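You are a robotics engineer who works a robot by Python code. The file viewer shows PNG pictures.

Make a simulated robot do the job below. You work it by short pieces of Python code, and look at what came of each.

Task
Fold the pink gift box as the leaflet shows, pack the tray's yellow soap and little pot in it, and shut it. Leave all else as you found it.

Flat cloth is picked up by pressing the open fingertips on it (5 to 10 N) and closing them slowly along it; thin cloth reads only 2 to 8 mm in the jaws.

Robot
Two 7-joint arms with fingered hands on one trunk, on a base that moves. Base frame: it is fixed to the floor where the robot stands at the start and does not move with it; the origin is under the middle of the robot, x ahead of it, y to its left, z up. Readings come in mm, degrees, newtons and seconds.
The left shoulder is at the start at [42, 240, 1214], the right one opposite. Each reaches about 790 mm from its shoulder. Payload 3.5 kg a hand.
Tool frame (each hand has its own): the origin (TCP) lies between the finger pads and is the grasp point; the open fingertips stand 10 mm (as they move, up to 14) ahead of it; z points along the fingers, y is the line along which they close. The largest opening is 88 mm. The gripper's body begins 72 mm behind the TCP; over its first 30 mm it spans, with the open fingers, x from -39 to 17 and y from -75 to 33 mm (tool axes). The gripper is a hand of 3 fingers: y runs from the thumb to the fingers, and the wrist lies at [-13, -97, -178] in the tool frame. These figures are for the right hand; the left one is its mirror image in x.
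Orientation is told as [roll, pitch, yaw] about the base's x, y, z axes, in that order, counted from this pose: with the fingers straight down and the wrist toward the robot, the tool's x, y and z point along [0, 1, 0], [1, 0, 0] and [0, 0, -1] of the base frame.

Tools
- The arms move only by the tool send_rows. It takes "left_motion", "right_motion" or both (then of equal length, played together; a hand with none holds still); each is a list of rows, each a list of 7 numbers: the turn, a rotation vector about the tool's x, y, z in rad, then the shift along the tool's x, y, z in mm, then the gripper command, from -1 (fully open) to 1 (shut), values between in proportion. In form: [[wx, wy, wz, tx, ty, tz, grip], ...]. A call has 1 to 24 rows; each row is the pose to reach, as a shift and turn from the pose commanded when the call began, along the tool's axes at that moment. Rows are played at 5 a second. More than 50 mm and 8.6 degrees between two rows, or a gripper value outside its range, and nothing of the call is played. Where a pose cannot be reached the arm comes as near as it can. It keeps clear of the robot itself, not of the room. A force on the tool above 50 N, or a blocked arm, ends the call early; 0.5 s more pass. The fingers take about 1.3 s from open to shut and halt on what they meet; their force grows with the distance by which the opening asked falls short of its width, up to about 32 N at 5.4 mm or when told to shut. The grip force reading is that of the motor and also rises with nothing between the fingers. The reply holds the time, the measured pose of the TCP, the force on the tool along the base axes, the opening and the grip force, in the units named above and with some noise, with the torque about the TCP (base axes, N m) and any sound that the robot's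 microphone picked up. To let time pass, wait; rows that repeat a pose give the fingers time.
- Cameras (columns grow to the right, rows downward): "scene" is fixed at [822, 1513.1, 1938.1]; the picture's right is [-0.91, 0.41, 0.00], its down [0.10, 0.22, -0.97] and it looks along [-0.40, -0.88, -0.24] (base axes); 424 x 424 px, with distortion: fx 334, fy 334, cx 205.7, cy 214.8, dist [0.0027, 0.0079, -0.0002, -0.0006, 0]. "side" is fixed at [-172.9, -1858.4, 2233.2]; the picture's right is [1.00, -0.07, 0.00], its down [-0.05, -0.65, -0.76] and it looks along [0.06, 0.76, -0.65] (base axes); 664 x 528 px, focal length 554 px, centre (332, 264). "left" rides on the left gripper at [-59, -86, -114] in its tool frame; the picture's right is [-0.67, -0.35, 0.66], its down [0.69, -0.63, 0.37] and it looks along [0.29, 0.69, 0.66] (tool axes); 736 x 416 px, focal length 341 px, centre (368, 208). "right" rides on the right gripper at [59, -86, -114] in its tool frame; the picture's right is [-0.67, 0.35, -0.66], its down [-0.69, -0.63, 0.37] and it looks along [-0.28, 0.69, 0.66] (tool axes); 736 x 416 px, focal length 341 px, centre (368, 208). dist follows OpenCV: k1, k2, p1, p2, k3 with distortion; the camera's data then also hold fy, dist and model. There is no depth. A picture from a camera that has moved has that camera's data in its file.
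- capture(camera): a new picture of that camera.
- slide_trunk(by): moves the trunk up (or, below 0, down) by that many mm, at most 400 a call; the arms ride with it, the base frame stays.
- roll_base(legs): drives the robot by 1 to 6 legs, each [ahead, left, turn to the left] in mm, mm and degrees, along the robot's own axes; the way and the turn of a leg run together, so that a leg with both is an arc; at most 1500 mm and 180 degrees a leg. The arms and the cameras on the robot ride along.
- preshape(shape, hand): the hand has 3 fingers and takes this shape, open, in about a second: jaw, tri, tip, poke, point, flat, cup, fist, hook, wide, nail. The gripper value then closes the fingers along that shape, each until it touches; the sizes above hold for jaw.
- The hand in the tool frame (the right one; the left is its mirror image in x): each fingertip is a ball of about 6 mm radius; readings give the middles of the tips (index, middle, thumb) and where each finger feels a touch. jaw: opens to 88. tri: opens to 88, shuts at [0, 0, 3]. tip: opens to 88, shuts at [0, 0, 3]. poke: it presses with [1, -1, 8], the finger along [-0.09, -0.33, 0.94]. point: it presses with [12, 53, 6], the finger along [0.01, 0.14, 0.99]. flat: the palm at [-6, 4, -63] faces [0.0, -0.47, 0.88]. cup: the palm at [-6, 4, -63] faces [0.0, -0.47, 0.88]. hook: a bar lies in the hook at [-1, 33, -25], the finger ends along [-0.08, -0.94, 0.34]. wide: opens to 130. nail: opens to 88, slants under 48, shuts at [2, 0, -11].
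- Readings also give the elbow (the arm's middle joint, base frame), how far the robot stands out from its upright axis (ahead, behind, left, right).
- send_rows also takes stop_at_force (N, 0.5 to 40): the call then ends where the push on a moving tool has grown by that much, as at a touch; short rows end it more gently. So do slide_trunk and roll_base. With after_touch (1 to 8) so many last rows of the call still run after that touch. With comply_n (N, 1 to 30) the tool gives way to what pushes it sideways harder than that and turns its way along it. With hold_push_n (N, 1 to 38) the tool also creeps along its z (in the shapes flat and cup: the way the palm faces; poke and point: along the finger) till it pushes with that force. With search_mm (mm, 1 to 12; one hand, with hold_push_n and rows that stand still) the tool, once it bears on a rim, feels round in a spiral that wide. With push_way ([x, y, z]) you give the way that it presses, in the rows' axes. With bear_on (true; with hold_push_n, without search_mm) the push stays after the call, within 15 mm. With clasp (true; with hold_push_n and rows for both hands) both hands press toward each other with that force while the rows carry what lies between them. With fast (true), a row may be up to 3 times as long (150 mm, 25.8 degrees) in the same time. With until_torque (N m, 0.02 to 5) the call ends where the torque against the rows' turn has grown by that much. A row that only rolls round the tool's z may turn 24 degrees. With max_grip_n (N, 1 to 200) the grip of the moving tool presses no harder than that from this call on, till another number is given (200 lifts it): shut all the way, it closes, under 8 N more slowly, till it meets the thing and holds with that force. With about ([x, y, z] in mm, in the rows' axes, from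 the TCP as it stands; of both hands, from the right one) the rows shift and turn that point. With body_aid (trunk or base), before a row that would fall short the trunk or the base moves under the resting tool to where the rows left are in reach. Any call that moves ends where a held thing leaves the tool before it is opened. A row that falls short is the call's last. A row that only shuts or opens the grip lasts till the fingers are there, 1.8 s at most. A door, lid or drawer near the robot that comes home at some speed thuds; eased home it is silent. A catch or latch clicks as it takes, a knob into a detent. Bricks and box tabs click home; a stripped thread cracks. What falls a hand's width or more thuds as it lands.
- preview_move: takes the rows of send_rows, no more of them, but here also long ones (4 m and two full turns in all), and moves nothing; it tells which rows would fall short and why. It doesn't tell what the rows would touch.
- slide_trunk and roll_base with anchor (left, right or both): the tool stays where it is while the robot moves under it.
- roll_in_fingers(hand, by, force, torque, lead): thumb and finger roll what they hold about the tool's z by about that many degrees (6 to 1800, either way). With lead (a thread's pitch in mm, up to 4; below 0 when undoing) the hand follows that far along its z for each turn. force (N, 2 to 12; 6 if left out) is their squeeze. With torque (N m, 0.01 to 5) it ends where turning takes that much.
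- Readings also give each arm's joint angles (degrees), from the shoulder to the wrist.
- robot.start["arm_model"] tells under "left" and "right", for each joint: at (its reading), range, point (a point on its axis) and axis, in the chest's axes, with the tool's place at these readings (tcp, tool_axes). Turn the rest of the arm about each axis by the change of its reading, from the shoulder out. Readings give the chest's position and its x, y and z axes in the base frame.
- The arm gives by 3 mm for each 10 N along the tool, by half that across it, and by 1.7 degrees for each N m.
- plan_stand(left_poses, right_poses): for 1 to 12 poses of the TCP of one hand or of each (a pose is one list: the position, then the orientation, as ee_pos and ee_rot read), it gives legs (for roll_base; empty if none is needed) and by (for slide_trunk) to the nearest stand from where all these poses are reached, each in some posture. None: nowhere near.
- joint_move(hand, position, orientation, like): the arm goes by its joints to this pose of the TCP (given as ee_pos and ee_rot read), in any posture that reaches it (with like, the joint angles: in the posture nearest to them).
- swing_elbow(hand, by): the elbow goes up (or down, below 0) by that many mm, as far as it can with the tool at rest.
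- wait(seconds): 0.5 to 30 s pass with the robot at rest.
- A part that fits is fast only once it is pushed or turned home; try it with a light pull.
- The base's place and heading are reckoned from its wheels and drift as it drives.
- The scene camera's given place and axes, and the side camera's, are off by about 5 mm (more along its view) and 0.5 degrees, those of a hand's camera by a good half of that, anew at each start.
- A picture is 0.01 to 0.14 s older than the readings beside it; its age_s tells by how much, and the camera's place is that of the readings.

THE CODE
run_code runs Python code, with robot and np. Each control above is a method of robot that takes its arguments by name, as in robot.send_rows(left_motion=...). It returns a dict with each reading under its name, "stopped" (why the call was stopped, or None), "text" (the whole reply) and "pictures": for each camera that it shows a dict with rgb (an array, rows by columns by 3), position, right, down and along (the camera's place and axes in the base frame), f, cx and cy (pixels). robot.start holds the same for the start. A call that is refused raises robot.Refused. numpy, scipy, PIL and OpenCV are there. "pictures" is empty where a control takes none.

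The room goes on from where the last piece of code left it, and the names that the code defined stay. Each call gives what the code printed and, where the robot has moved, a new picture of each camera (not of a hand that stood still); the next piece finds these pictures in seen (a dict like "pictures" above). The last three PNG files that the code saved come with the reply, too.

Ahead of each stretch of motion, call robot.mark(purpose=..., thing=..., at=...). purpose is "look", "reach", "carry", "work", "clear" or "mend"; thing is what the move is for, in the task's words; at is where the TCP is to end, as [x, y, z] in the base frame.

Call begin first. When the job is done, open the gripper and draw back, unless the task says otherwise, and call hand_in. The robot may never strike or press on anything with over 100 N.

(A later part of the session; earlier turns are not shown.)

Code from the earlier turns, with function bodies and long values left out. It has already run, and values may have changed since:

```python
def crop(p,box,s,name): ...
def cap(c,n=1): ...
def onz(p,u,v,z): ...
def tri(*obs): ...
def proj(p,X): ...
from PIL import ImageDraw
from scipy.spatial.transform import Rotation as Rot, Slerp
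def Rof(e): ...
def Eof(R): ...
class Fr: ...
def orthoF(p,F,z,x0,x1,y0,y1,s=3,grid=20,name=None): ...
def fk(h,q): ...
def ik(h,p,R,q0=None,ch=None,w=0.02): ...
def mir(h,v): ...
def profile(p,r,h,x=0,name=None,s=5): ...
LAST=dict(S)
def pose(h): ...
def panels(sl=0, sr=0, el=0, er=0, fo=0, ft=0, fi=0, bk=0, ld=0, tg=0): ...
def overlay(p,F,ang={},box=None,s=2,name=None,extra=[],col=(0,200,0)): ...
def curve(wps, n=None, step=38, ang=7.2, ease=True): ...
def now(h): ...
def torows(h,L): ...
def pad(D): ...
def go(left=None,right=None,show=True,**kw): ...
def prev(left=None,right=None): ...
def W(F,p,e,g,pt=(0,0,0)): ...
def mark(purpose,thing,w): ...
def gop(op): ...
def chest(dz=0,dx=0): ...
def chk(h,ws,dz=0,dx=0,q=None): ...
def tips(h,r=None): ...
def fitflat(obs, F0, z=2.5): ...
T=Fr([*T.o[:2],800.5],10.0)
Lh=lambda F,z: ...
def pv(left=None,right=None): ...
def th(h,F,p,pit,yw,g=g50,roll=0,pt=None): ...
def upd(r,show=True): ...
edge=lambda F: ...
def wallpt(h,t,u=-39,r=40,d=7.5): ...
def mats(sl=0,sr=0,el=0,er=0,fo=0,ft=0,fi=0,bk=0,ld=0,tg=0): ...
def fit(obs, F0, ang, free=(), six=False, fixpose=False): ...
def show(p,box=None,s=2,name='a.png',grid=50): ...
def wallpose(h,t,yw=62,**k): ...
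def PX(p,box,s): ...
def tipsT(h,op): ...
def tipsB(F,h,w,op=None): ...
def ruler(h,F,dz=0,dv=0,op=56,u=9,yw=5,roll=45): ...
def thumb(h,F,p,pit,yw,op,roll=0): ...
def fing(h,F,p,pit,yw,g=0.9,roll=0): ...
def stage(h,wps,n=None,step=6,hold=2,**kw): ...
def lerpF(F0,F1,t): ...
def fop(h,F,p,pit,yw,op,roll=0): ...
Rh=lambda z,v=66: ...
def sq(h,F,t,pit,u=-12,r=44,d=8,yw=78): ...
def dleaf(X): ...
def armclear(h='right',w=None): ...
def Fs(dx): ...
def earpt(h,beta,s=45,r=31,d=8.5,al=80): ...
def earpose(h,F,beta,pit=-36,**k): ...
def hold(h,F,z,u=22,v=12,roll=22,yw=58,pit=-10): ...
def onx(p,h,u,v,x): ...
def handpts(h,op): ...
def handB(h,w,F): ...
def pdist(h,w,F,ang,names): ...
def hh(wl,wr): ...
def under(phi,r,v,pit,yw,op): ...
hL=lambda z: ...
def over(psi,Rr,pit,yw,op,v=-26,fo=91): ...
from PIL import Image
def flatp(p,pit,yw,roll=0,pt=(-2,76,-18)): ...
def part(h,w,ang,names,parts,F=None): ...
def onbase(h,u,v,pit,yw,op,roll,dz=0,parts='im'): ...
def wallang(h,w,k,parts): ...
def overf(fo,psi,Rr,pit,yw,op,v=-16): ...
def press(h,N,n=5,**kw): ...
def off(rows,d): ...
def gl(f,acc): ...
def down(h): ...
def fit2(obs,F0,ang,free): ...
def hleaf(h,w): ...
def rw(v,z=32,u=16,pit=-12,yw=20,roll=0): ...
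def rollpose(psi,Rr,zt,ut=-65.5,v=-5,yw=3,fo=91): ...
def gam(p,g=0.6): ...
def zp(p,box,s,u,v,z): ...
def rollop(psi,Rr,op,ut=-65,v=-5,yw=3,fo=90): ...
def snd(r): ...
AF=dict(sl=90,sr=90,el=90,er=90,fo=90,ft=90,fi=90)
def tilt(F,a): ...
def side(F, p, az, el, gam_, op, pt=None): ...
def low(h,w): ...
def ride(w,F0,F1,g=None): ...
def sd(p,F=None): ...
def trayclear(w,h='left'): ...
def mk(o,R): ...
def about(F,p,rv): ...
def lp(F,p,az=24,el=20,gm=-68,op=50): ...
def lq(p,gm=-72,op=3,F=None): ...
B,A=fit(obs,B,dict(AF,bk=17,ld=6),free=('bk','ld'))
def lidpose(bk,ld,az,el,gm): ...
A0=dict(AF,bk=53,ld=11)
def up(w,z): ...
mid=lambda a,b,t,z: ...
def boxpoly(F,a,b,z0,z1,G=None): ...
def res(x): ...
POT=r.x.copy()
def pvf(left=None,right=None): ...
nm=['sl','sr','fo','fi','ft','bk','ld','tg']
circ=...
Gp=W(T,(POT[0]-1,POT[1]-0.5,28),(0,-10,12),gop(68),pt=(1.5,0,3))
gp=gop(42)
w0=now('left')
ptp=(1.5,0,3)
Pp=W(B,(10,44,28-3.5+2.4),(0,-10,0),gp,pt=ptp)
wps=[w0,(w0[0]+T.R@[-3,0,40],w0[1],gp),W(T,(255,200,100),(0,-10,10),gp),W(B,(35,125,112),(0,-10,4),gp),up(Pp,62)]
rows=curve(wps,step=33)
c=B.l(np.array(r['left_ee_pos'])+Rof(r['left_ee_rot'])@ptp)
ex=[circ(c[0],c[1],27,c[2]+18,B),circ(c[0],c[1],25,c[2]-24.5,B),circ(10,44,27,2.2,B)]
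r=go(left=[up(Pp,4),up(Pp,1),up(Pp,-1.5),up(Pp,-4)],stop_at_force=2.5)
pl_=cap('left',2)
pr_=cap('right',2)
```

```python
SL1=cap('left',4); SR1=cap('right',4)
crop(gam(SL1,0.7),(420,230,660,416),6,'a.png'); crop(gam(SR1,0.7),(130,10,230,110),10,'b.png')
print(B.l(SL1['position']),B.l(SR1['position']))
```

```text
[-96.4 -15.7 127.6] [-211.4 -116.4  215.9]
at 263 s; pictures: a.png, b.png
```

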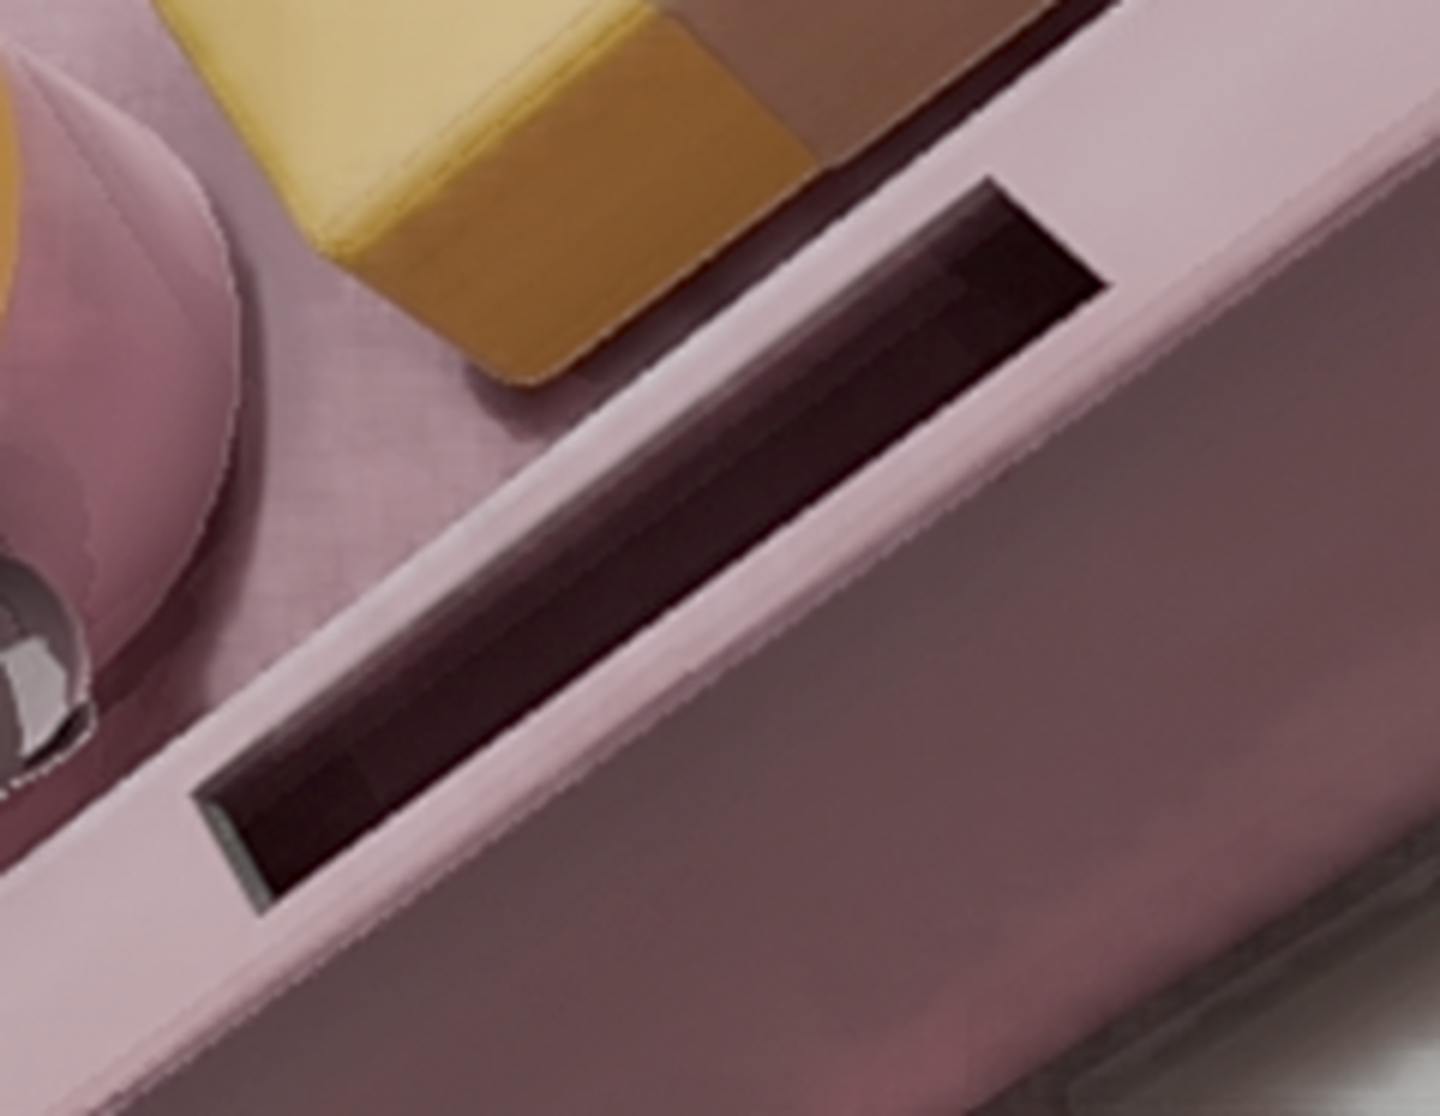

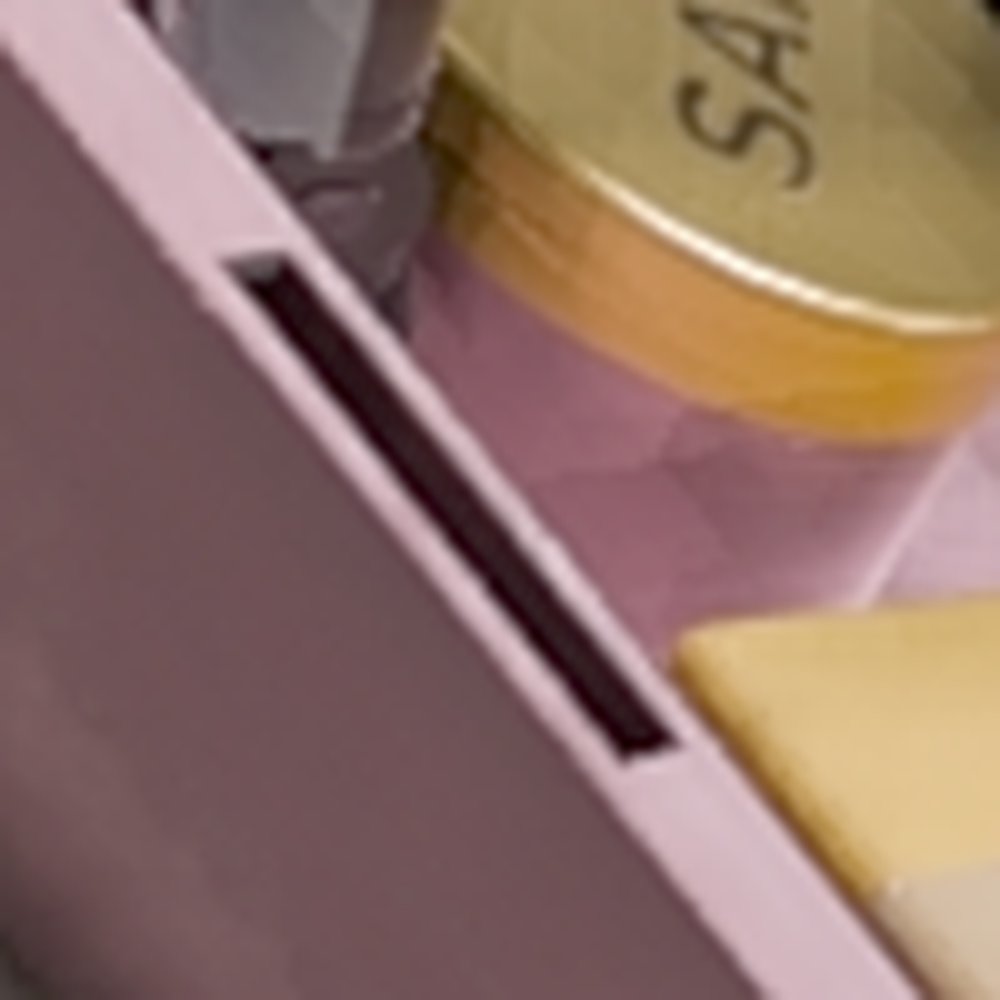

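```python
Lc=lambda u,v:(SL1,420+u/6-.5,230+v/6-.5); Rc=lambda u,v:(SR1,130+u/10-.5,10+v/10-.5)
for n,a,b in(('inL',(192,795),(283,250)),('outL',(262,915),(220,262)),('inR',(990,175),(683,745)),('outR',(1112,286),(620,762))):
    X,e=tri(Lc(*a),Rc(*b)); print(n,B.l(X),e,'left on z56',B.l(onz(*Lc(*a),B.o[2]+56)),'right',B.l(onz(*Rc(*b),B.o[2]+56)))
for a in((0,878),(560,440),(1122,0),(110,1116),(700,678),(1440,135)): print(B.l(onz(*Lc(*a),B.o[2]+56)))
for a in((130,0),(920,1000),(0,50),(770,1000)): print(B.l(onz(*Rc(*a),B.o[2]+56)))
crop(gam(SL1,0.8),(0,0,736,416),2,'a.png')
P,r_,n=handpts('right',30); 
for a,b,c in zip(P,r_,n): print(c,a,b)
```

```text
inL [-61.4  13.1  63.4] [1.2, 1.2] left on z56 [-58.2  17.4  56. ] right [-53.4  18.4  56. ]
outL [-66.   12.4  63.6] [1.3, 1.3] left on z56 [-63.2  16.9  56. ] right [-58.1  17.7  56. ]
inR [-58.2 -19.4  59.8] [1.4, 1.4] left on z56 [-57.6 -18.8  56. ] right [-52.9 -17.4  56. ]
outR [-63.  -19.5  59.6] [1.5, 1.5] left on z56 [-62.7 -18.8  56. ] right [-57.9 -17.8  56. ]
[-56.3  26.7  56. ]
[-55.9  -2.   56. ]
[-55.5 -25.7  56. ]
[-65.8  25.8  56. ]
[-65.2  -1.1  56. ]
[-64.7 -28.1  56. ]
[-50.5  36.1  56. ]
[-50.5 -37.   56. ]
[-61.2  32.2  56. ]
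[-60.4 -34.6  56. ]
i0.0 [ 5.  21.1  3. ] 6.3
i0.2 [ 5.  22.3  0.7] 6.44
i0.4 [ 5.  23.5 -1.6] 6.58
i0.6 [ 5.  24.6 -4. ] 6.720000000000001
i0.8 [ 5.  25.8 -6.3] 6.86
i1.0 [ 5.  27.  -8.6] 7.0
i1.2 [  5.4  27.7 -12.9] 7.300000000000001
i1.4 [  5.8  28.4 -17.1] 7.6000000000000005
i1.6 [  6.2  29.2 -21.4] 7.9
i1.8 [  6.6  29.9 -25.7] 8.200000000000001
i2.0 [  7.   30.6 -29.9] 8.5
i2.2 [  7.6  29.5 -37.1] 8.8
i2.4 [  8.2  28.4 -44.3] 9.1
i2.6 [  8.8  27.2 -51.6] 9.4
i2.8 [  9.4  26.1 -58.8] 9.7
i3.0 [ 10.  25. -66.] 10.0
m0.0 [-9.  21.6  3.3] 6.3
m0.2 [-9.  23.5  1.4] 6.44
m0.4 [-9.  25.4 -0.5] 6.58
m0.6 [-9.  27.3 -2.4] 6.720000000000001
m0.8 [-9.  29.2 -4.3] 6.86
m1.0 [-9.  31.1 -6.2] 7.0
m1.2 [ -9.2  32.6 -10.7] 7.300000000000001
m1.4 [ -9.4  34.1 -15.1] 7.6000000000000005
m1.6 [ -9.6  35.6 -19.6] 7.9
m1.8 [ -9.8  37.2 -24.1] 8.200000000000001
m2.0 [-10.   38.7 -28.5] 8.5
m2.2 [-10.2  36.6 -36.4] 8.8
m2.4 [-10.4  34.4 -44.3] 9.1
m2.6 [-10.6  32.3 -52.2] 9.4
m2.8 [-10.8  30.1 -60.1] 9.7
m3.0 [-11.  28. -68.] 10.0
t0.0 [  0.5 -21.1   2.3] 6.3
t0.2 [  0.5 -22.4  -1.1] 6.640000000000001
t0.4 [  0.5 -23.7  -4.5] 6.98
t0.6 [  0.5 -25.   -7.8] 7.32
t0.8 [  0.5 -26.3 -11.2] 7.66
t1.0 [  0.5 -27.5 -14.6] 8.0
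t1.2 [  0.4 -28.  -19.2] 8.200000000000001
t1.4 [  0.3 -28.5 -23.8] 8.4
t1.6 [  0.2 -29.  -28.4] 8.6
t1.8 [  0.1 -29.5 -33. ] 8.8
t2.0 [  0.  -30.  -37.6] 9.0
t2.2 [  0.6 -29.  -41.7] 10.0
t2.4 [  1.2 -28.  -45.8] 11.0
t2.6 [  1.8 -27.  -49.8] 12.000000000000002
t2.8 [  2.4 -26.  -53.9] 13.0
t3.0 [  3. -25. -58.] 14.0
t3.2 [  3.  -24.4 -61.8] 14.000000000000002
t3.4 [  3.  -23.8 -65.6] 14.0
t3.6 [  3.  -23.2 -69.4] 14.0
t3.8 [  3.  -22.6 -73.2] 14.0
t4.0 [  3. -22. -77.] 14.0
p0.0 [  0.  20. -72.] 14.0
p0.2 [  0.  13. -76.] 14.400000000000002
p0.4 [  0.   6. -80.] 14.8
p0.6 [  0.  -1. -84.] 15.2
p0.8 [  0.  -8. -88.] 15.6
p1.0 [  0. -15. -92.] 16.0
p1.2 [ -1.  -22.  -97.2] 19.200000000000003
p1.4 [  -2.   -29.  -102.4] 22.4
p1.6 [  -3.   -36.  -107.6] 25.6
p1.8 [  -4.   -43.  -112.8] 28.8
p2.0 [  -5.  -50. -118.] 32.0
p2.2 [  -6.4  -55.  -124.4] 33.2
p2.4 [  -7.8  -60.  -130.8] 34.4
p2.6 [  -9.2  -65.  -137.2] 35.6
p2.8 [ -10.6  -70.  -143.6] 36.8
p3.0 [ -12.  -75. -150.] 38.0
p3.2 [ -12.2  -79.4 -155.6] 38.800000000000004
p3.4 [ -12.4  -83.8 -161.2] 39.6
p3.6 [ -12.6  -88.2 -166.8] 40.4
p3.8 [ -12.8  -92.6 -172.4] 41.2
p4.0 [ -13.  -97. -178.] 42.0
c0.0 [  25.  -62. -118.] 8.0
c0.2 [  31.8  -66.8 -117.2] 10.0
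c0.4 [  38.6  -71.6 -116.4] 12.0
c0.6 [  45.4  -76.4 -115.6] 14.0
c0.8 [  52.2  -81.2 -114.8] 16.0
c1.0 [  59.  -86. -114.] 18.0
at 263 s; pictures: a.png
```

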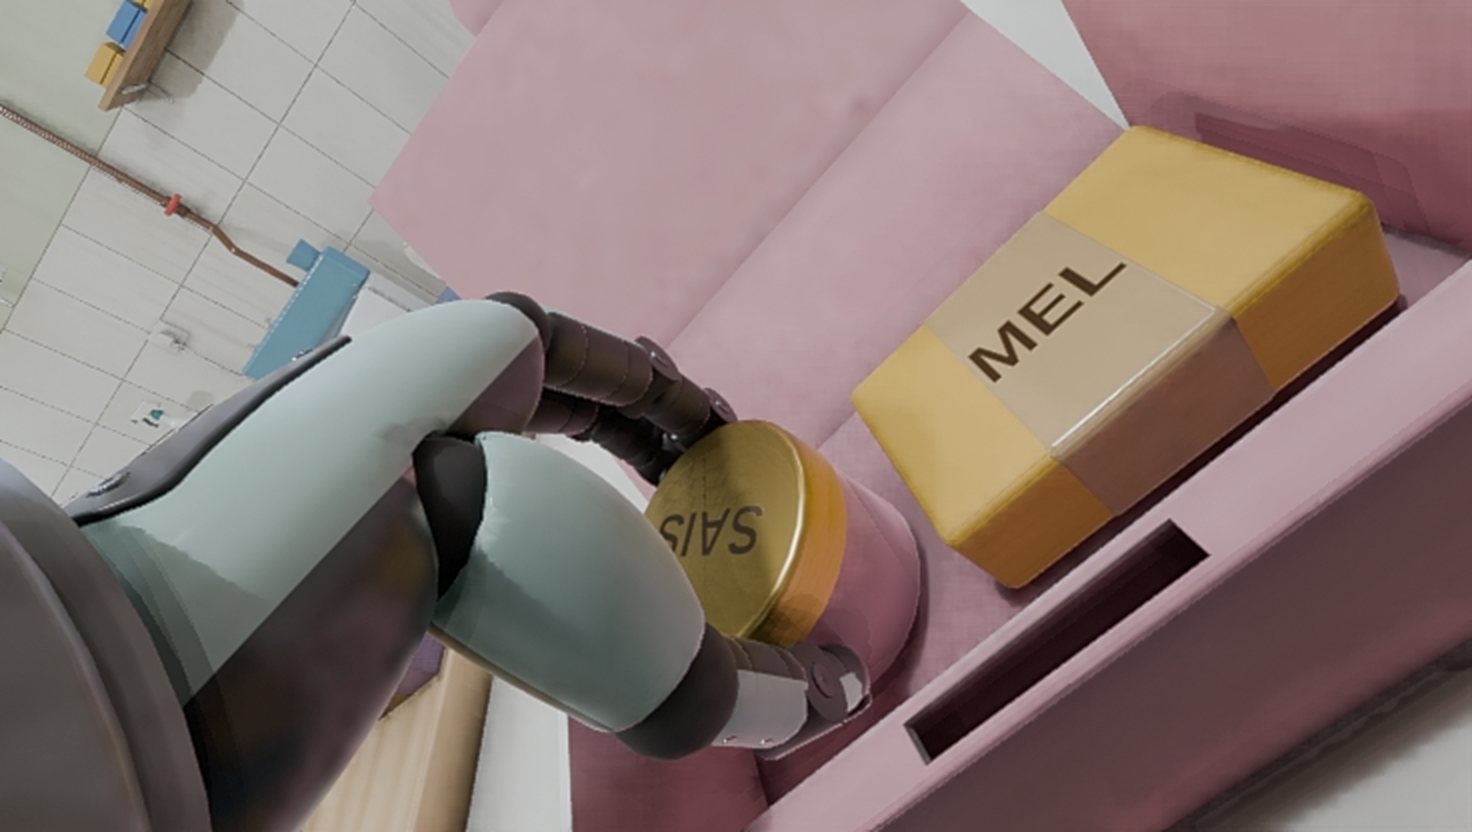

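```python
crop(gam(SR1,0.8),(40,0,480,230),3.5,'a.png')
crop(gam(SL1,0.8),(160,0,600,230),3.5,'b.png')
```

```text
at 263 s; pictures: a.png, b.png
```

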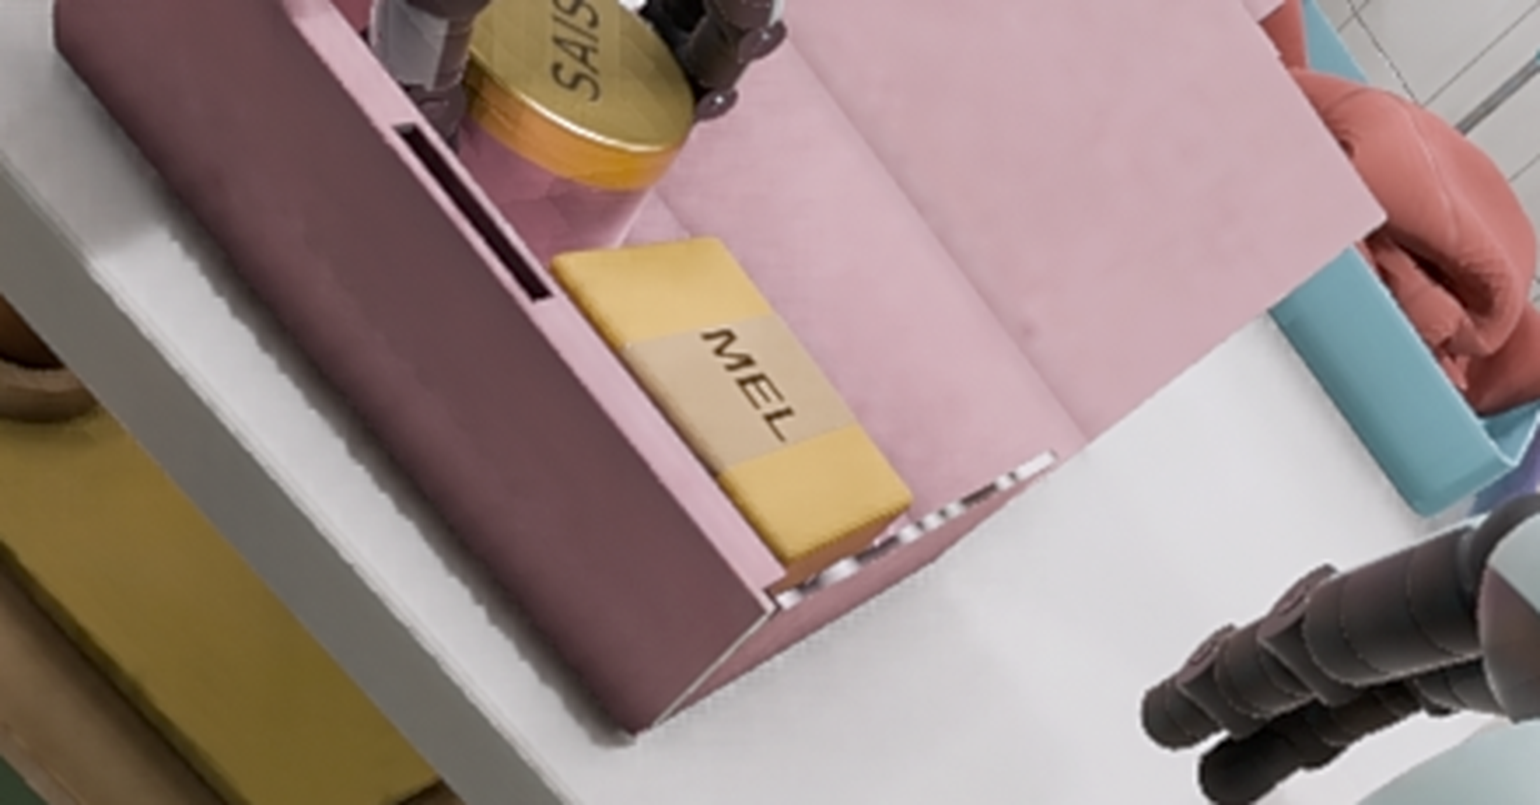

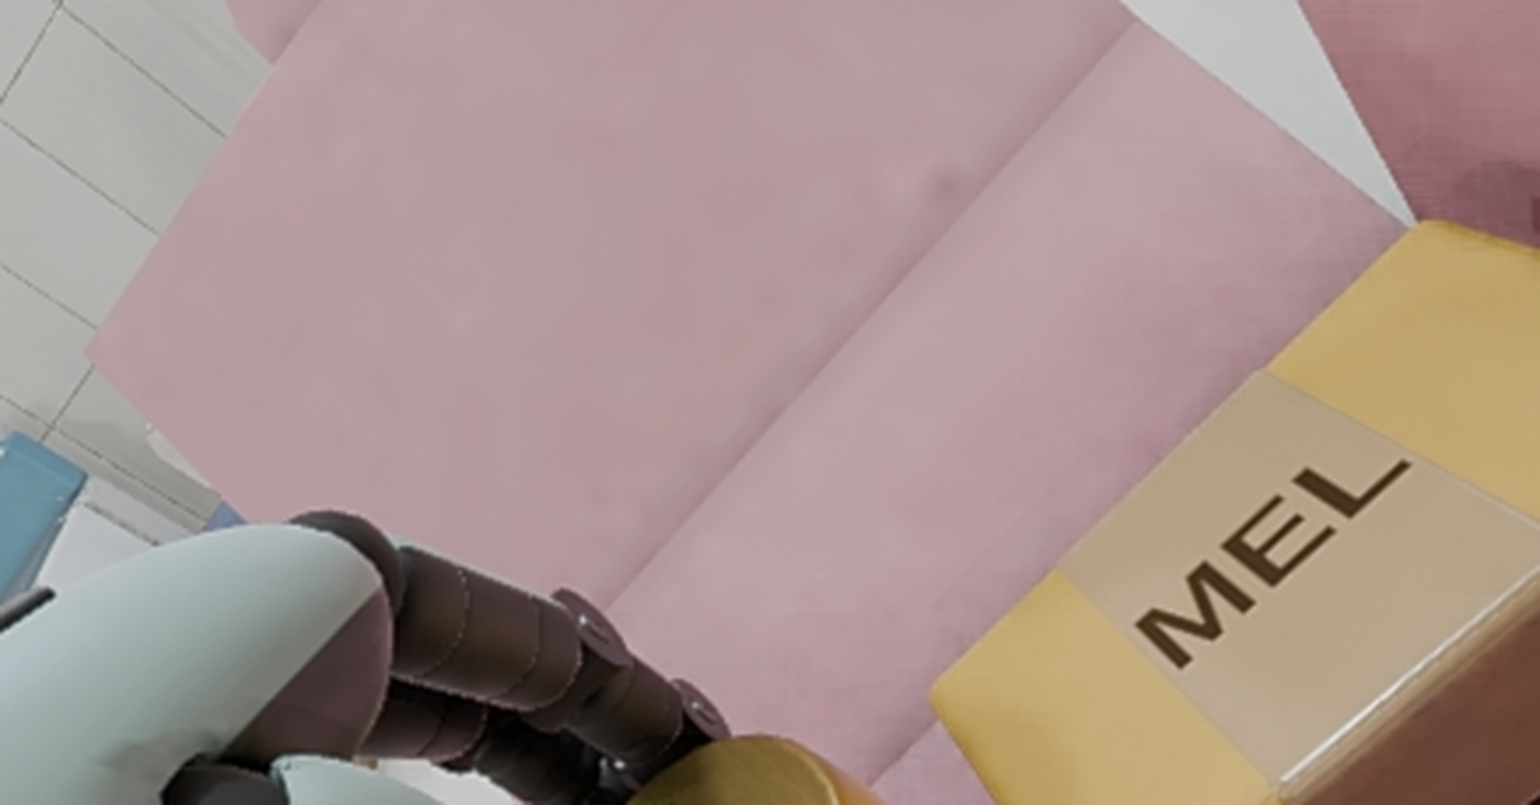

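```python
R_=lambda u,v:(SR1,40+u/3.5-.5,v/3.5-.5); L_=lambda u,v:(SL1,160+u/3.5-.5,v/3.5-.5)
oR=[(*R_(1386,218),'ld',(220,-81.5,1)),(*R_(1258,22),'ld',(220,-16,1)),(*R_(1088,441),'bk',(112,-81.5,1)),(*R_(1054,456),'sr',(53,-135,1)),(*R_(640,738),'fo',(-56,-82.5,0)),(*R_(771,607),'fo',(-110.5,-82.5,0)),(*R_(57,45),'fo',(-56,82.5,0))]
oL=[(*L_(84,353),'ld',(220,81.5,1)),(*L_(274,65),'ld',(220,16,1)),(*L_(1137,17),'bk',(112,-81.5,1))]
F1,a1=fit(oR,B,A0,('bk','ld'))
F2,a2=fit(oR+oL,B,A0,('bk','ld'))
F3,a3=fit(oL,B,A0,('bk','ld'),fixpose=True)
print(B.l(F1.o),F1.yaw-B.yaw)
X,e=tri(R_(1088,441),L_(1137,17)); print('crease right',B.l(X),e)
for a in((220,262),(283,250),(620,762),(683,745)): print(F1.l(onz(*Rc(*a),B.o[2]+56)))
print(F1.l(onz(*R_(771,607),B.o[2]+56)),F1.l(onz(*R_(640,738),B.o[2]+0.5)),F1.l(onz(*R_(1054,456),B.o[2]+54.5)))
```

```text
T [ 82.4 -35.1   0. ] yaw 8.1 roll,pitch [-0.  0.] {'sl': 90.0, 'sr': 90.0, 'el': 90.0, 'er': 90.0, 'fo': 90.0, 'ft': 90.0, 'fi': 90.0, 'bk': 47.1, 'ld': 5.5} res [0.6 1.3 1.2 0.9 0.8 0.3 1. ]
T [ 82.4 -35.1   0. ] yaw 8.2 roll,pitch [ 0. -0.] {'sl': 90.0, 'sr': 90.0, 'el': 90.0, 'er': 90.0, 'fo': 90.0, 'ft': 90.0, 'fi': 90.0, 'bk': 43.3, 'ld': 11.2} res [0.3 2.  1.2 1.  0.7 0.2 1.  0.8 0.3 1. ]
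T [ 84.3 -35.4   0. ] yaw 7.7 roll,pitch [0. 0.] {'sl': 90.0, 'sr': 90.0, 'el': 90.0, 'er': 90.0, 'fo': 90.0, 'ft': 90.0, 'fi': 90.0, 'bk': 38.2, 'ld': 20.2} res [2.1 1.9 1.2]
[-1.9  0.2  0. ] 0.40299348347148634
crease right [ 93.1 -79.7  40.2] [0.8, 0.8]
[-56.   17.9  56. ]
[-51.3  18.6  56. ]
[-56.1 -17.6  56. ]
[-51.  -17.2  56. ]
[-57.2 -82.8  56. ] [-55.7 -82.6   0.5] [ 52.8 -82.3  54.5]
at 263 s; pictures: none, as the robot has not moved
```

```python
for u,v in((853,395),(1135,127),(1368,195),(950,545)): print('L',B.l(onz(SL1,u/2-.5,v/2-.5,B.o[2]+24.5)))
for u,v in((552,262),(718,240),(912,500),(788,566)): print('R',B.l(onz(*R_(u,v),B.o[2]+24.5)))
print('L bottom',B.l(onz(SL1,1017/2-.5,588/2-.5,B.o[2]+2.2)),B.l(onz(SL1,1400/2-.5,300/2-.5,B.o[2]+2.2)))
# slot seen from the hover picture (1.8x): inR (1190,617) outR (1214,643) inL (1012,733)
print(SL1['age_s'] if 'age_s' in SL1 else SL1.keys())
w=now('left'); print(B.l(w[0]),B.l(LAST['left_ee_pos']),Eof(w[1]),LAST['left_ee_rot'])
t=tips('left'); print(proj(SL1,t)*2,B.l(t)); print(proj(SR1,t))
im=Image.fromarray(gam(SR1,0.7)['rgb']).crop((130,0,290,70)).resize((1600,700),Image.LANCZOS); d=ImageDraw.Draw(im)
for X in t:
    c=(proj(SR1,X)[0]+.5-[130,0])*10; rr=6.3*341/((X-SR1['position'])@SR1['along'])*10; d.ellipse([c[0]-rr,c[1]-rr,c[0]+rr,c[1]+rr],outline=(0,255,0))
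im.save('a.png')
```

```text
L [29.3  7.7 24.5]
L [ 28.8 -71.7  24.5]
L [-19.6 -72.4  24.5]
L [-20.2   8.7  24.5]
R [-15.9   9.8  24.5]
R [34.4  9.6 24.5]
R [ 32.6 -68.9  24.5]
R [-16.8 -70.2  24.5]
L bottom [-21.2   7.7   2.2] [-22.4 -70.1   2.2]
0.023
[ 8.7 42.5 28.9] [ 8.7 42.5 28.9] [-0.4 -9.9  7.7] [-0.4, -9.9, 7.7]
[[739.9 445.4]
 [699.7 486.1]
 [827.4 650.3]] [[ 38.2  37.8  30.5]
 [ 37.8  53.4  30.6]
 [-19.5  41.2  22.1]]
[[229.9  35.2]
 [217.6  19.5]
 [163.6  41.2]]
at 263 s; pictures: a.png
```

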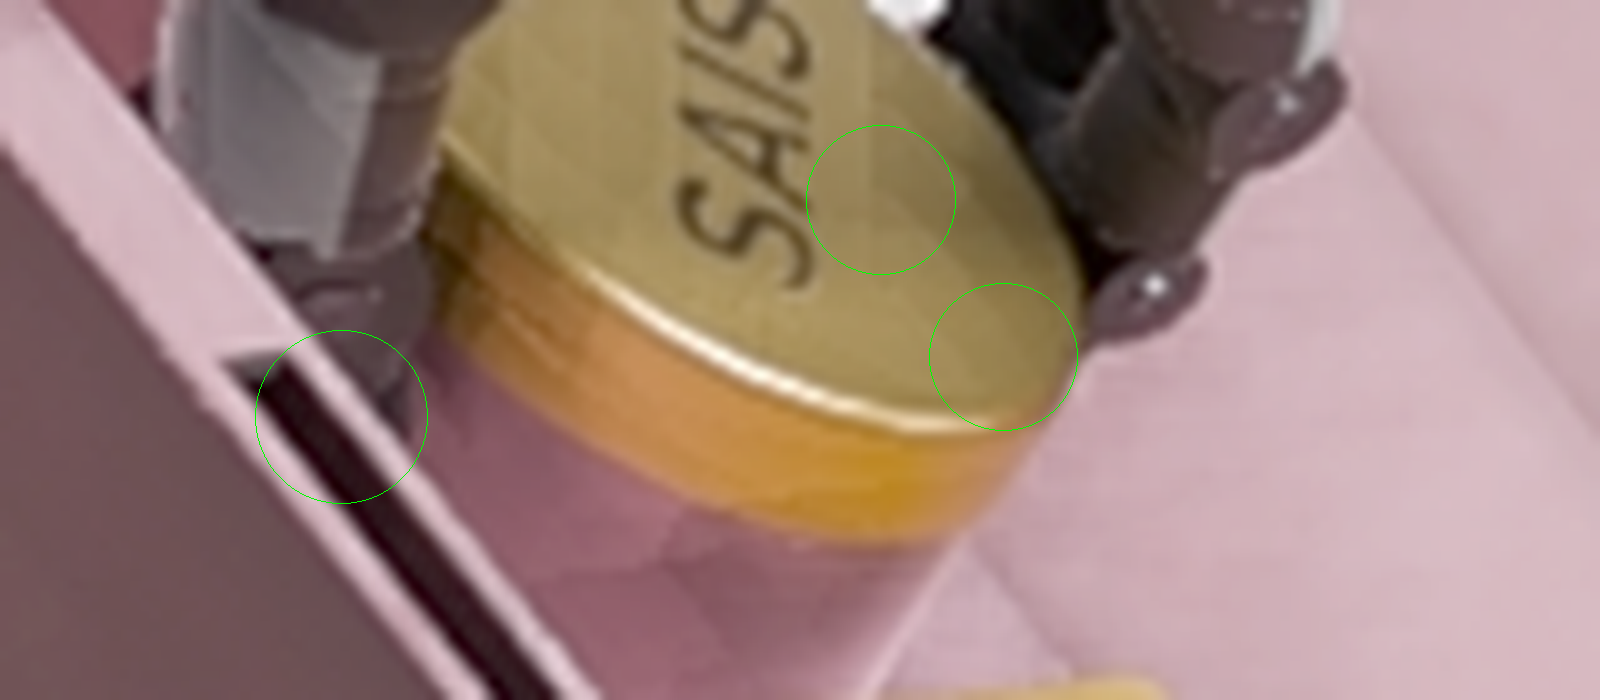

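```python
B=Fr(F1.w((-1.3,-0.5,0)),F1.yaw); A1=dict(AF,bk=45.5,ld=7.5)
def LF(bk,ld,F=None):
    F=F or B; M=mats(bk=bk,ld=ld)['ld']; return mk(F.w((M@[220,0,1,1])[:3]),F.R@M[:3,:3])   # x = s, y = v, z = inward
def onlid(h,L,s,v,n,a,dphi,op,pt=None):
    # y along the lid's outer normal, z into the lid from its front edge (a=90) or from the side; dphi turns the hand on about the hinge direction
    sg=1 if h=='left' else -1; a=np.radians(a)
    y=np.array([0,0,-1.]); z=np.array([-np.sin(a),-sg*np.cos(a),0]); Rl=Rot.from_rotvec([0,-np.radians(dphi),0]).as_matrix()@np.c_[np.cross(y,z),y,z]
    R=L.R@Rl; pt=np.array((0,0,2.7) if pt is None else pt,float)
    return (L.w((s,v,-n))-R@pt,R,gop(op))
path=[(45.5,7.5,10),(53,17,8),(61,26,6),(68,35,3),(75,45,0),(81,54,-3)]
Hr=W(B,(-53,-32,45),(20,-8,0),gop(30),pt=(0,0,3))
q=np.array(LAST['left_joint angles'])
for a in(45,55):
  LP=[onlid('left',LF(b,l),-14,44,0,a,d,3) for b,l,d in path]
  for w,(b,l,d) in zip(LP,path): print(a,B.l(w[0]),Eof(B.R.T@w[1]),hh(w,Hr),pdist('right',Hr,B,dict(AF,bk=b,ld=l),['ld','tg'])[:3],low('left',w))
  print(pvf(left=[up(now('left'),90)]+LP))
print(pvf(right=[up(Hr,40),Hr]),hleaf('right',Hr),armclear('right',Hr)[0])
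```

```text
45 [152.7  45.9 117.7] [-45.  27.  -0.] (179.4, 't0.0', 'i2.0') (109.3, 'ld', 'm2.0') (98.9, 'm1.0')
45 [122.2  45.9 135.9] [-45.  12.   0.] (157.0, 't0.0', 'i2.0') (102.6, 'ld', 'm2.0') (119.4, 'm0.0')
45 [ 88.   45.9 145.8] [-45.  -3.   0.] (132.8, 't0.0', 'i2.4') (93.0, 'ld', 'm2.0') (131.2, 'm0.0')
45 [ 55.3  45.9 146.3] [-45. -16.   0.] (110.0, 't0.0', 'i2.6') (77.9, 'ld', 'm2.0') (133.9, 'm0.0')
45 [ 22.5  45.9 138.2] [-45. -30.  -0.] (81.0, 'c1.0', 'c1.0') (51.2, 'ld', 'm3.0') (126.9, 't0.0')
45 [ -3.   45.9 124.2] [-45. -42.  -0.] (65.7, 'c1.0', 'c1.0') (19.6, 'ld', 'p0.0') (104.0, 'p4.0')
every row is in reach
55 [152.8  45.5 118. ] [-35.  27.  -0.] (179.4, 't0.0', 'i2.0') (109.3, 'ld', 'm2.0') (100.7, 'm1.0')
55 [122.3  45.5 136.2] [-35.  12.  -0.] (157.0, 't0.0', 'i2.0') (102.6, 'ld', 'm2.0') (120.5, 'm0.0')
55 [ 88.   45.5 146.1] [-35.  -3.   0.] (132.6, 't0.4', 'i2.4') (93.0, 'ld', 'm2.0') (132.3, 'm0.0')
55 [ 55.2  45.5 146.6] [-35. -16.  -0.] (109.6, 't0.4', 'i2.6') (77.9, 'ld', 'm2.0') (135.0, 'm0.0')
55 [ 22.4  45.5 138.4] [-35. -30.   0.] (63.1, 'c1.0', 'c1.0') (51.2, 'ld', 'm3.0') (126.9, 't0.0')
55 [ -3.2  45.5 124.4] [-35. -42.   0.] (43.3, 'c1.0', 'c1.0') (19.6, 'ld', 'p0.0') (111.8, 't0.0')
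every row is in reach
every row is in reach (138, 'm3.0') [375, 306, 245, 206]
at 263 s; pictures: scene, side
```

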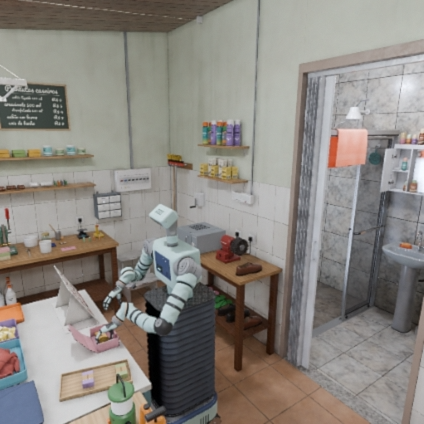

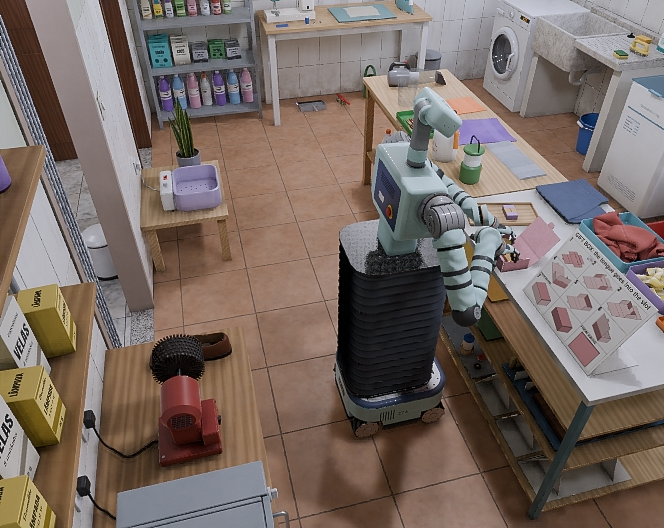

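```python
def thpt(h,op): return mir(h,(0.5,-(op+12.3)/2,2.2))
def tgpos(th_,d=13,e=7.4):
    t=np.radians(th_); return d*np.cos(t)+e*np.sin(t),-d*np.sin(t)+e*np.cos(t)
aL=48
LP=[onlid('left',LF(b,l),-14,46,0,aL,d,3) for b,l,d in path]
Le=LF(81,54)
for aR in(55,65):
  RP=[]
  for t_ in(-15,0,30,60,90,120,140):
    s,n=tgpos(t_); w=onlid('right',Le,s,-1,n,aR,-3,16,pt=thpt('right',16)); RP.append(w)
    print(aR,t_,B.l(w[0]),hh(LP[-1],w),part('right',w,dict(AF,bk=81,ld=54,tg=t_),['tg'],'t')[::2],part('right',w,dict(AF,bk=81,ld=54,tg=t_),['ld'],'t')[::2],part('right',w,dict(AF,bk=81,ld=54,tg=t_),['tg','ld'],'im')[::2],hleaf('right',w))
  print(pvf(right=[Hr]+RP),armclear('right',RP[-1]))
for ro in(0,15,30):
  w=thumb('right',B,(-60,0,70),-22,0,17,ro); print(pvf(right=[Hr,RP[-1],w,up(w,-20)]),armclear('right',w))
```

```text
55 -15 [ -2.2  -2.7 158.2] (35.7, 'i0.0', 't0.0') (-7.9, 't0.6') (7.4, 't0.0') (27.2, 'i0.0') (167, 'm3.0')
55 0 [ -6.1  -2.7 157.7] (36.8, 'i0.0', 't0.0') (-5.9, 't0.6') (7.4, 't0.0') (28.3, 'i0.0') (169, 'm3.0')
55 30 [-12.7  -2.7 153.8] (38.1, 'i0.6', 'i0.0') (-0.9, 't0.6') (7.4, 't0.0') (21.7, 'm0.0') (171, 'm3.0')
55 60 [-16.6  -2.7 147.1] (35.2, 'i0.2', 'i0.0') (-0.2, 't0.0') (7.4, 't0.0') (14.0, 'm0.0') (171, 'm3.0')
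55 90 [-16.5  -2.7 139.3] (31.4, 'i0.0', 'i0.0') (-0.2, 't0.0') (7.4, 't0.0') (7.9, 'm0.0') (169, 'm3.0')
55 120 [-12.6  -2.7 132.6] (28.4, 'i0.0', 'i0.0') (-0.2, 't0.0') (7.5, 't0.0') (5.9, 'i0.0') (166, 'm3.0')
55 140 [ -8.3  -2.7 129.7] (27.4, 'i0.0', 'i0.0') (-0.1, 't0.0') (6.5, 't0.0') (6.8, 'i0.0') (163, 'm3.0')
every row is in reach ([403, 324, 229, 201], [[-336.0, -291.0, 111.0], [-253.0, -243.0, 111.0], [-96.0, -145.0, 168.0], [-46.0, -121.0, 163.0]])
65 -15 [ -2.4  -2.4 158.4] (35.7, 'i0.0', 't0.0') (-8.1, 't0.6') (7.4, 't0.0') (27.3, 'i0.0') (179, 'm2.6')
65 0 [ -6.2  -2.4 157.9] (36.8, 'i0.0', 't0.0') (-5.6, 't0.6') (7.4, 't0.0') (28.2, 'i0.0') (180, 'm2.4')
65 30 [-12.9  -2.4 154. ] (37.5, 'i0.6', 'i0.0') (-0.5, 't0.4') (7.4, 't0.0') (22.1, 'm0.0') (182, 'm2.4')
65 60 [-16.8  -2.4 147.3] (34.6, 'i0.2', 'i0.0') (-0.2, 't0.0') (7.4, 't0.0') (14.4, 'm0.0') (182, 'm2.4')
65 90 [-16.7  -2.4 139.5] (30.9, 'i0.0', 'i0.0') (-0.2, 't0.0') (7.4, 't0.0') (8.0, 'm0.0') (180, 'm2.4')
65 120 [-12.8  -2.4 132.8] (28.0, 'i0.0', 'i0.0') (-0.2, 't0.0') (7.5, 't0.0') (5.9, 'i0.0') (177, 'm2.6')
65 140 [ -8.5  -2.4 129.9] (27.0, 'i0.0', 'i0.0') (-0.2, 't0.0') (6.5, 't0.0') (6.8, 'i0.0') (175, 'm2.8')
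every row is in reach ([394, 322, 255, 223], [[-327.0, -288.0, 111.0], [-250.0, -231.0, 115.0], [-107.0, -118.0, 181.0], [-55.0, -102.0, 173.0]])
every row is in reach ([335, 293, 319, 276], [[-263.0, -277.0, 118.0], [-210.0, -197.0, 128.0], [-123.0, -42.0, 206.0], [-76.0, -44.0, 178.0]])
every row is in reach ([366, 309, 288, 249], [[-297.0, -300.0, 114.0], [-233.0, -229.0, 123.0], [-121.0, -88.0, 197.0], [-74.0, -78.0, 170.0]])
every row is in reach ([406, 332, 255, 220], [[-339.0, -298.0, 112.0], [-261.0, -242.0, 115.0], [-114.0, -130.0, 178.0], [-69.0, -110.0, 155.0]])
at 263 s; pictures: scene, side
```

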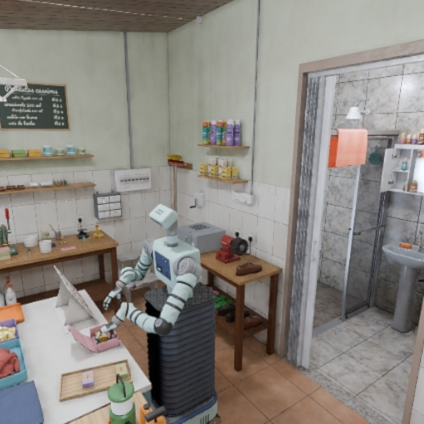

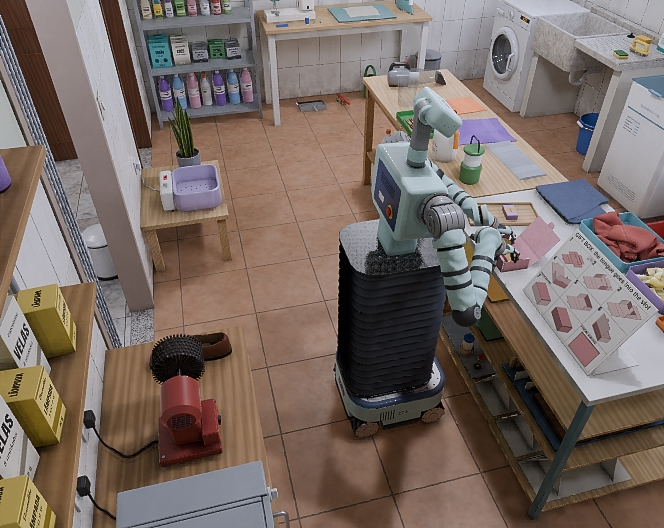

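```python
back=lambda w,d,g=None:(w[0]-w[1][:,2]*d,w[1],w[2] if g is None else g)
w0=now('left'); o0=(w0[0],w0[1],gop(63))
G0=onlid('left',LF(45.5,7.5),-14,41,0,aL,10,32)
pre=back(G0,30)
m1=mid(o0,pre,0.35,0); m1=(B.w((55,62,135)),m1[1],gop(45))
m2=mid(o0,pre,0.8,0); m2=(B.w((135,72,160)),m2[1],gop(32))
rowsL=curve([o0,up(o0,50),m1,m2,pre],step=33)
Hr=W(B,(-53,-32,45),(20,-8,0),gop(34),pt=(0,0,3)); preR=back(Hr,32)
rr=curve([now('right'),preR],n=len(rowsL)-3)
rowsR=[now('right')]*3+rr
for a,b in zip(rowsL,rowsR): print(B.l(a[0]),pdist('left',a,B,A1,nm)[:3],hh(a,b),B.l(b[0]),pdist('right',b,B,A1,nm)[:3])
print(pvf(left=rowsL,right=rowsR))
```

```text
[12.3 42.8 48.8] (12.5, 'ft', 't1.0') (98.1, 'c1.0', 'i2.4') [-101.6 -151.5  111.7] (72.9, 'fo', 'i0.0')
[12.3 42.8 77.4] (21.5, 'fi', 't0.0') (96.2, 'c1.0', 'i3.0') [-101.6 -151.5  111.7] (72.9, 'fo', 'i0.0')
[ 19.1  46.5 100.8] (45.1, 'sl', 'm0.0') (110.4, 'c1.0', 'i3.0') [-101.6 -151.5  111.7] (72.9, 'fo', 'i0.0')
[ 36.2  54.9 121. ] (59.1, 'sl', 'm0.0') (133.2, 'c1.0', 'i3.0') [ -97.9 -142.3  108.8] (65.5, 'fo', 'i0.0')
[ 55.  62. 135.] (52.8, 'ld', 'm1.0') (155.5, 'c1.0', 'i3.0') [ -91.6 -127.1  104. ] (53.8, 'fo', 'i0.0')
[ 74.5  66.7 144.8] (42.1, 'ld', 'm1.0') (177.7, 'c1.0', 'i3.0') [ -85.4 -111.8   99.1] (43.5, 'fo', 'i0.0')
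[ 97.   70.7 153.1] (28.4, 'ld', 'm1.0') (185.2, 't0.0', 'i2.0') [-79.1 -96.6  94.3] (35.3, 'sr', 'i0.0')
[119.5  72.7 158.6] (17.1, 'ld', 'm0.8') (191.7, 't0.0', 'i2.0') [-72.9 -81.3  89.4] (27.0, 'sr', 'm0.0')
[139.1  71.3 159.4] (9.6, 'ld', 'm0.0') (195.5, 't0.0', 'i2.0') [-66.6 -66.1  84.6] (22.3, 'sr', 'm0.0')
[155.9  66.2 146.3] (5.2, 'ld', 'm0.0') (193.6, 't0.0', 'i2.0') [-60.4 -50.8  79.7] (19.6, 'fi', 'm0.0')
[162.9  62.9 137.7] (12.8, 'ld', 'm0.0') (192.2, 't0.0', 'i2.0') [-57.6 -44.   77.6] (18.4, 'ft', 'm0.0')
every row is in reach
at 263 s; pictures: scene, side
```

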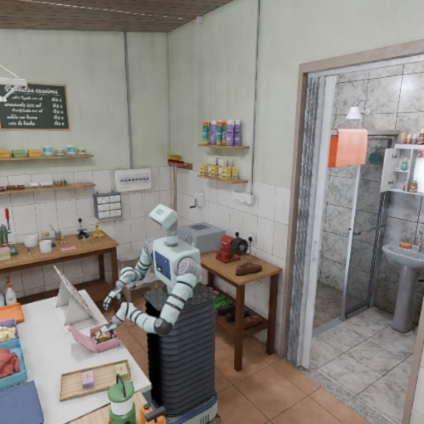

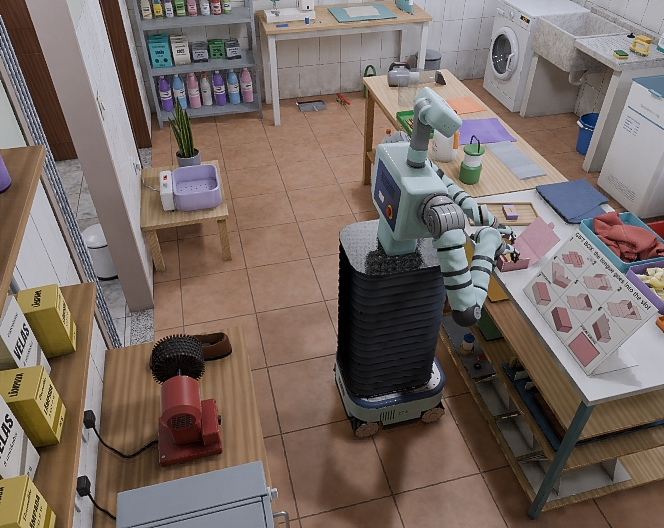

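```python
pre=back(G0,33); m2=(B.w((150,76,168)),m2[1],gop(32)); m1=(B.w((55,62,138)),m1[1],m1[2])
rowsL=curve([o0,up(o0,50),m1,m2,pre],step=33)
rowsR=[now('right')]*3+curve([now('right'),preR],n=len(rowsL)-3)
print([pdist('left',a,B,A1,nm)[0] for a in rowsL])
mark('clear','little pot',up(o0,50))
r=go(left=[o0,o0,o0],show=False); print(r['left_opening'],r.get('left_touch'))
if r['left_opening']>58:
    mark('reach','lid of the pink gift box',G0)
    r=go(left=rowsL,right=rowsR)
    pl_=cap('left',2); pr_=cap('right',2)
    overlay(gam(pl_,0.8),B,A1,s=1.8,name='a.png'); overlay(gam(pr_,0.8),B,A1,s=1.8,name='b.png')
```

```text
[12.4, 21.5, 45.8, 60.6, 54.6, 41.4, 25.1, 18.1, 19.4, 12.0, 13.2]
62.8 None
left tcpB [165.3  64.5 139.5] F [-0.7  0.5  0.1] op 33.2 touch None
right tcpB [-58.9 -43.7  76.5] F [ 0.3 -0.5  0.6] op 33.4 touch None
clock: 267.8
at 268 s; pictures: scene, right, left, side, a.png, b.png
```

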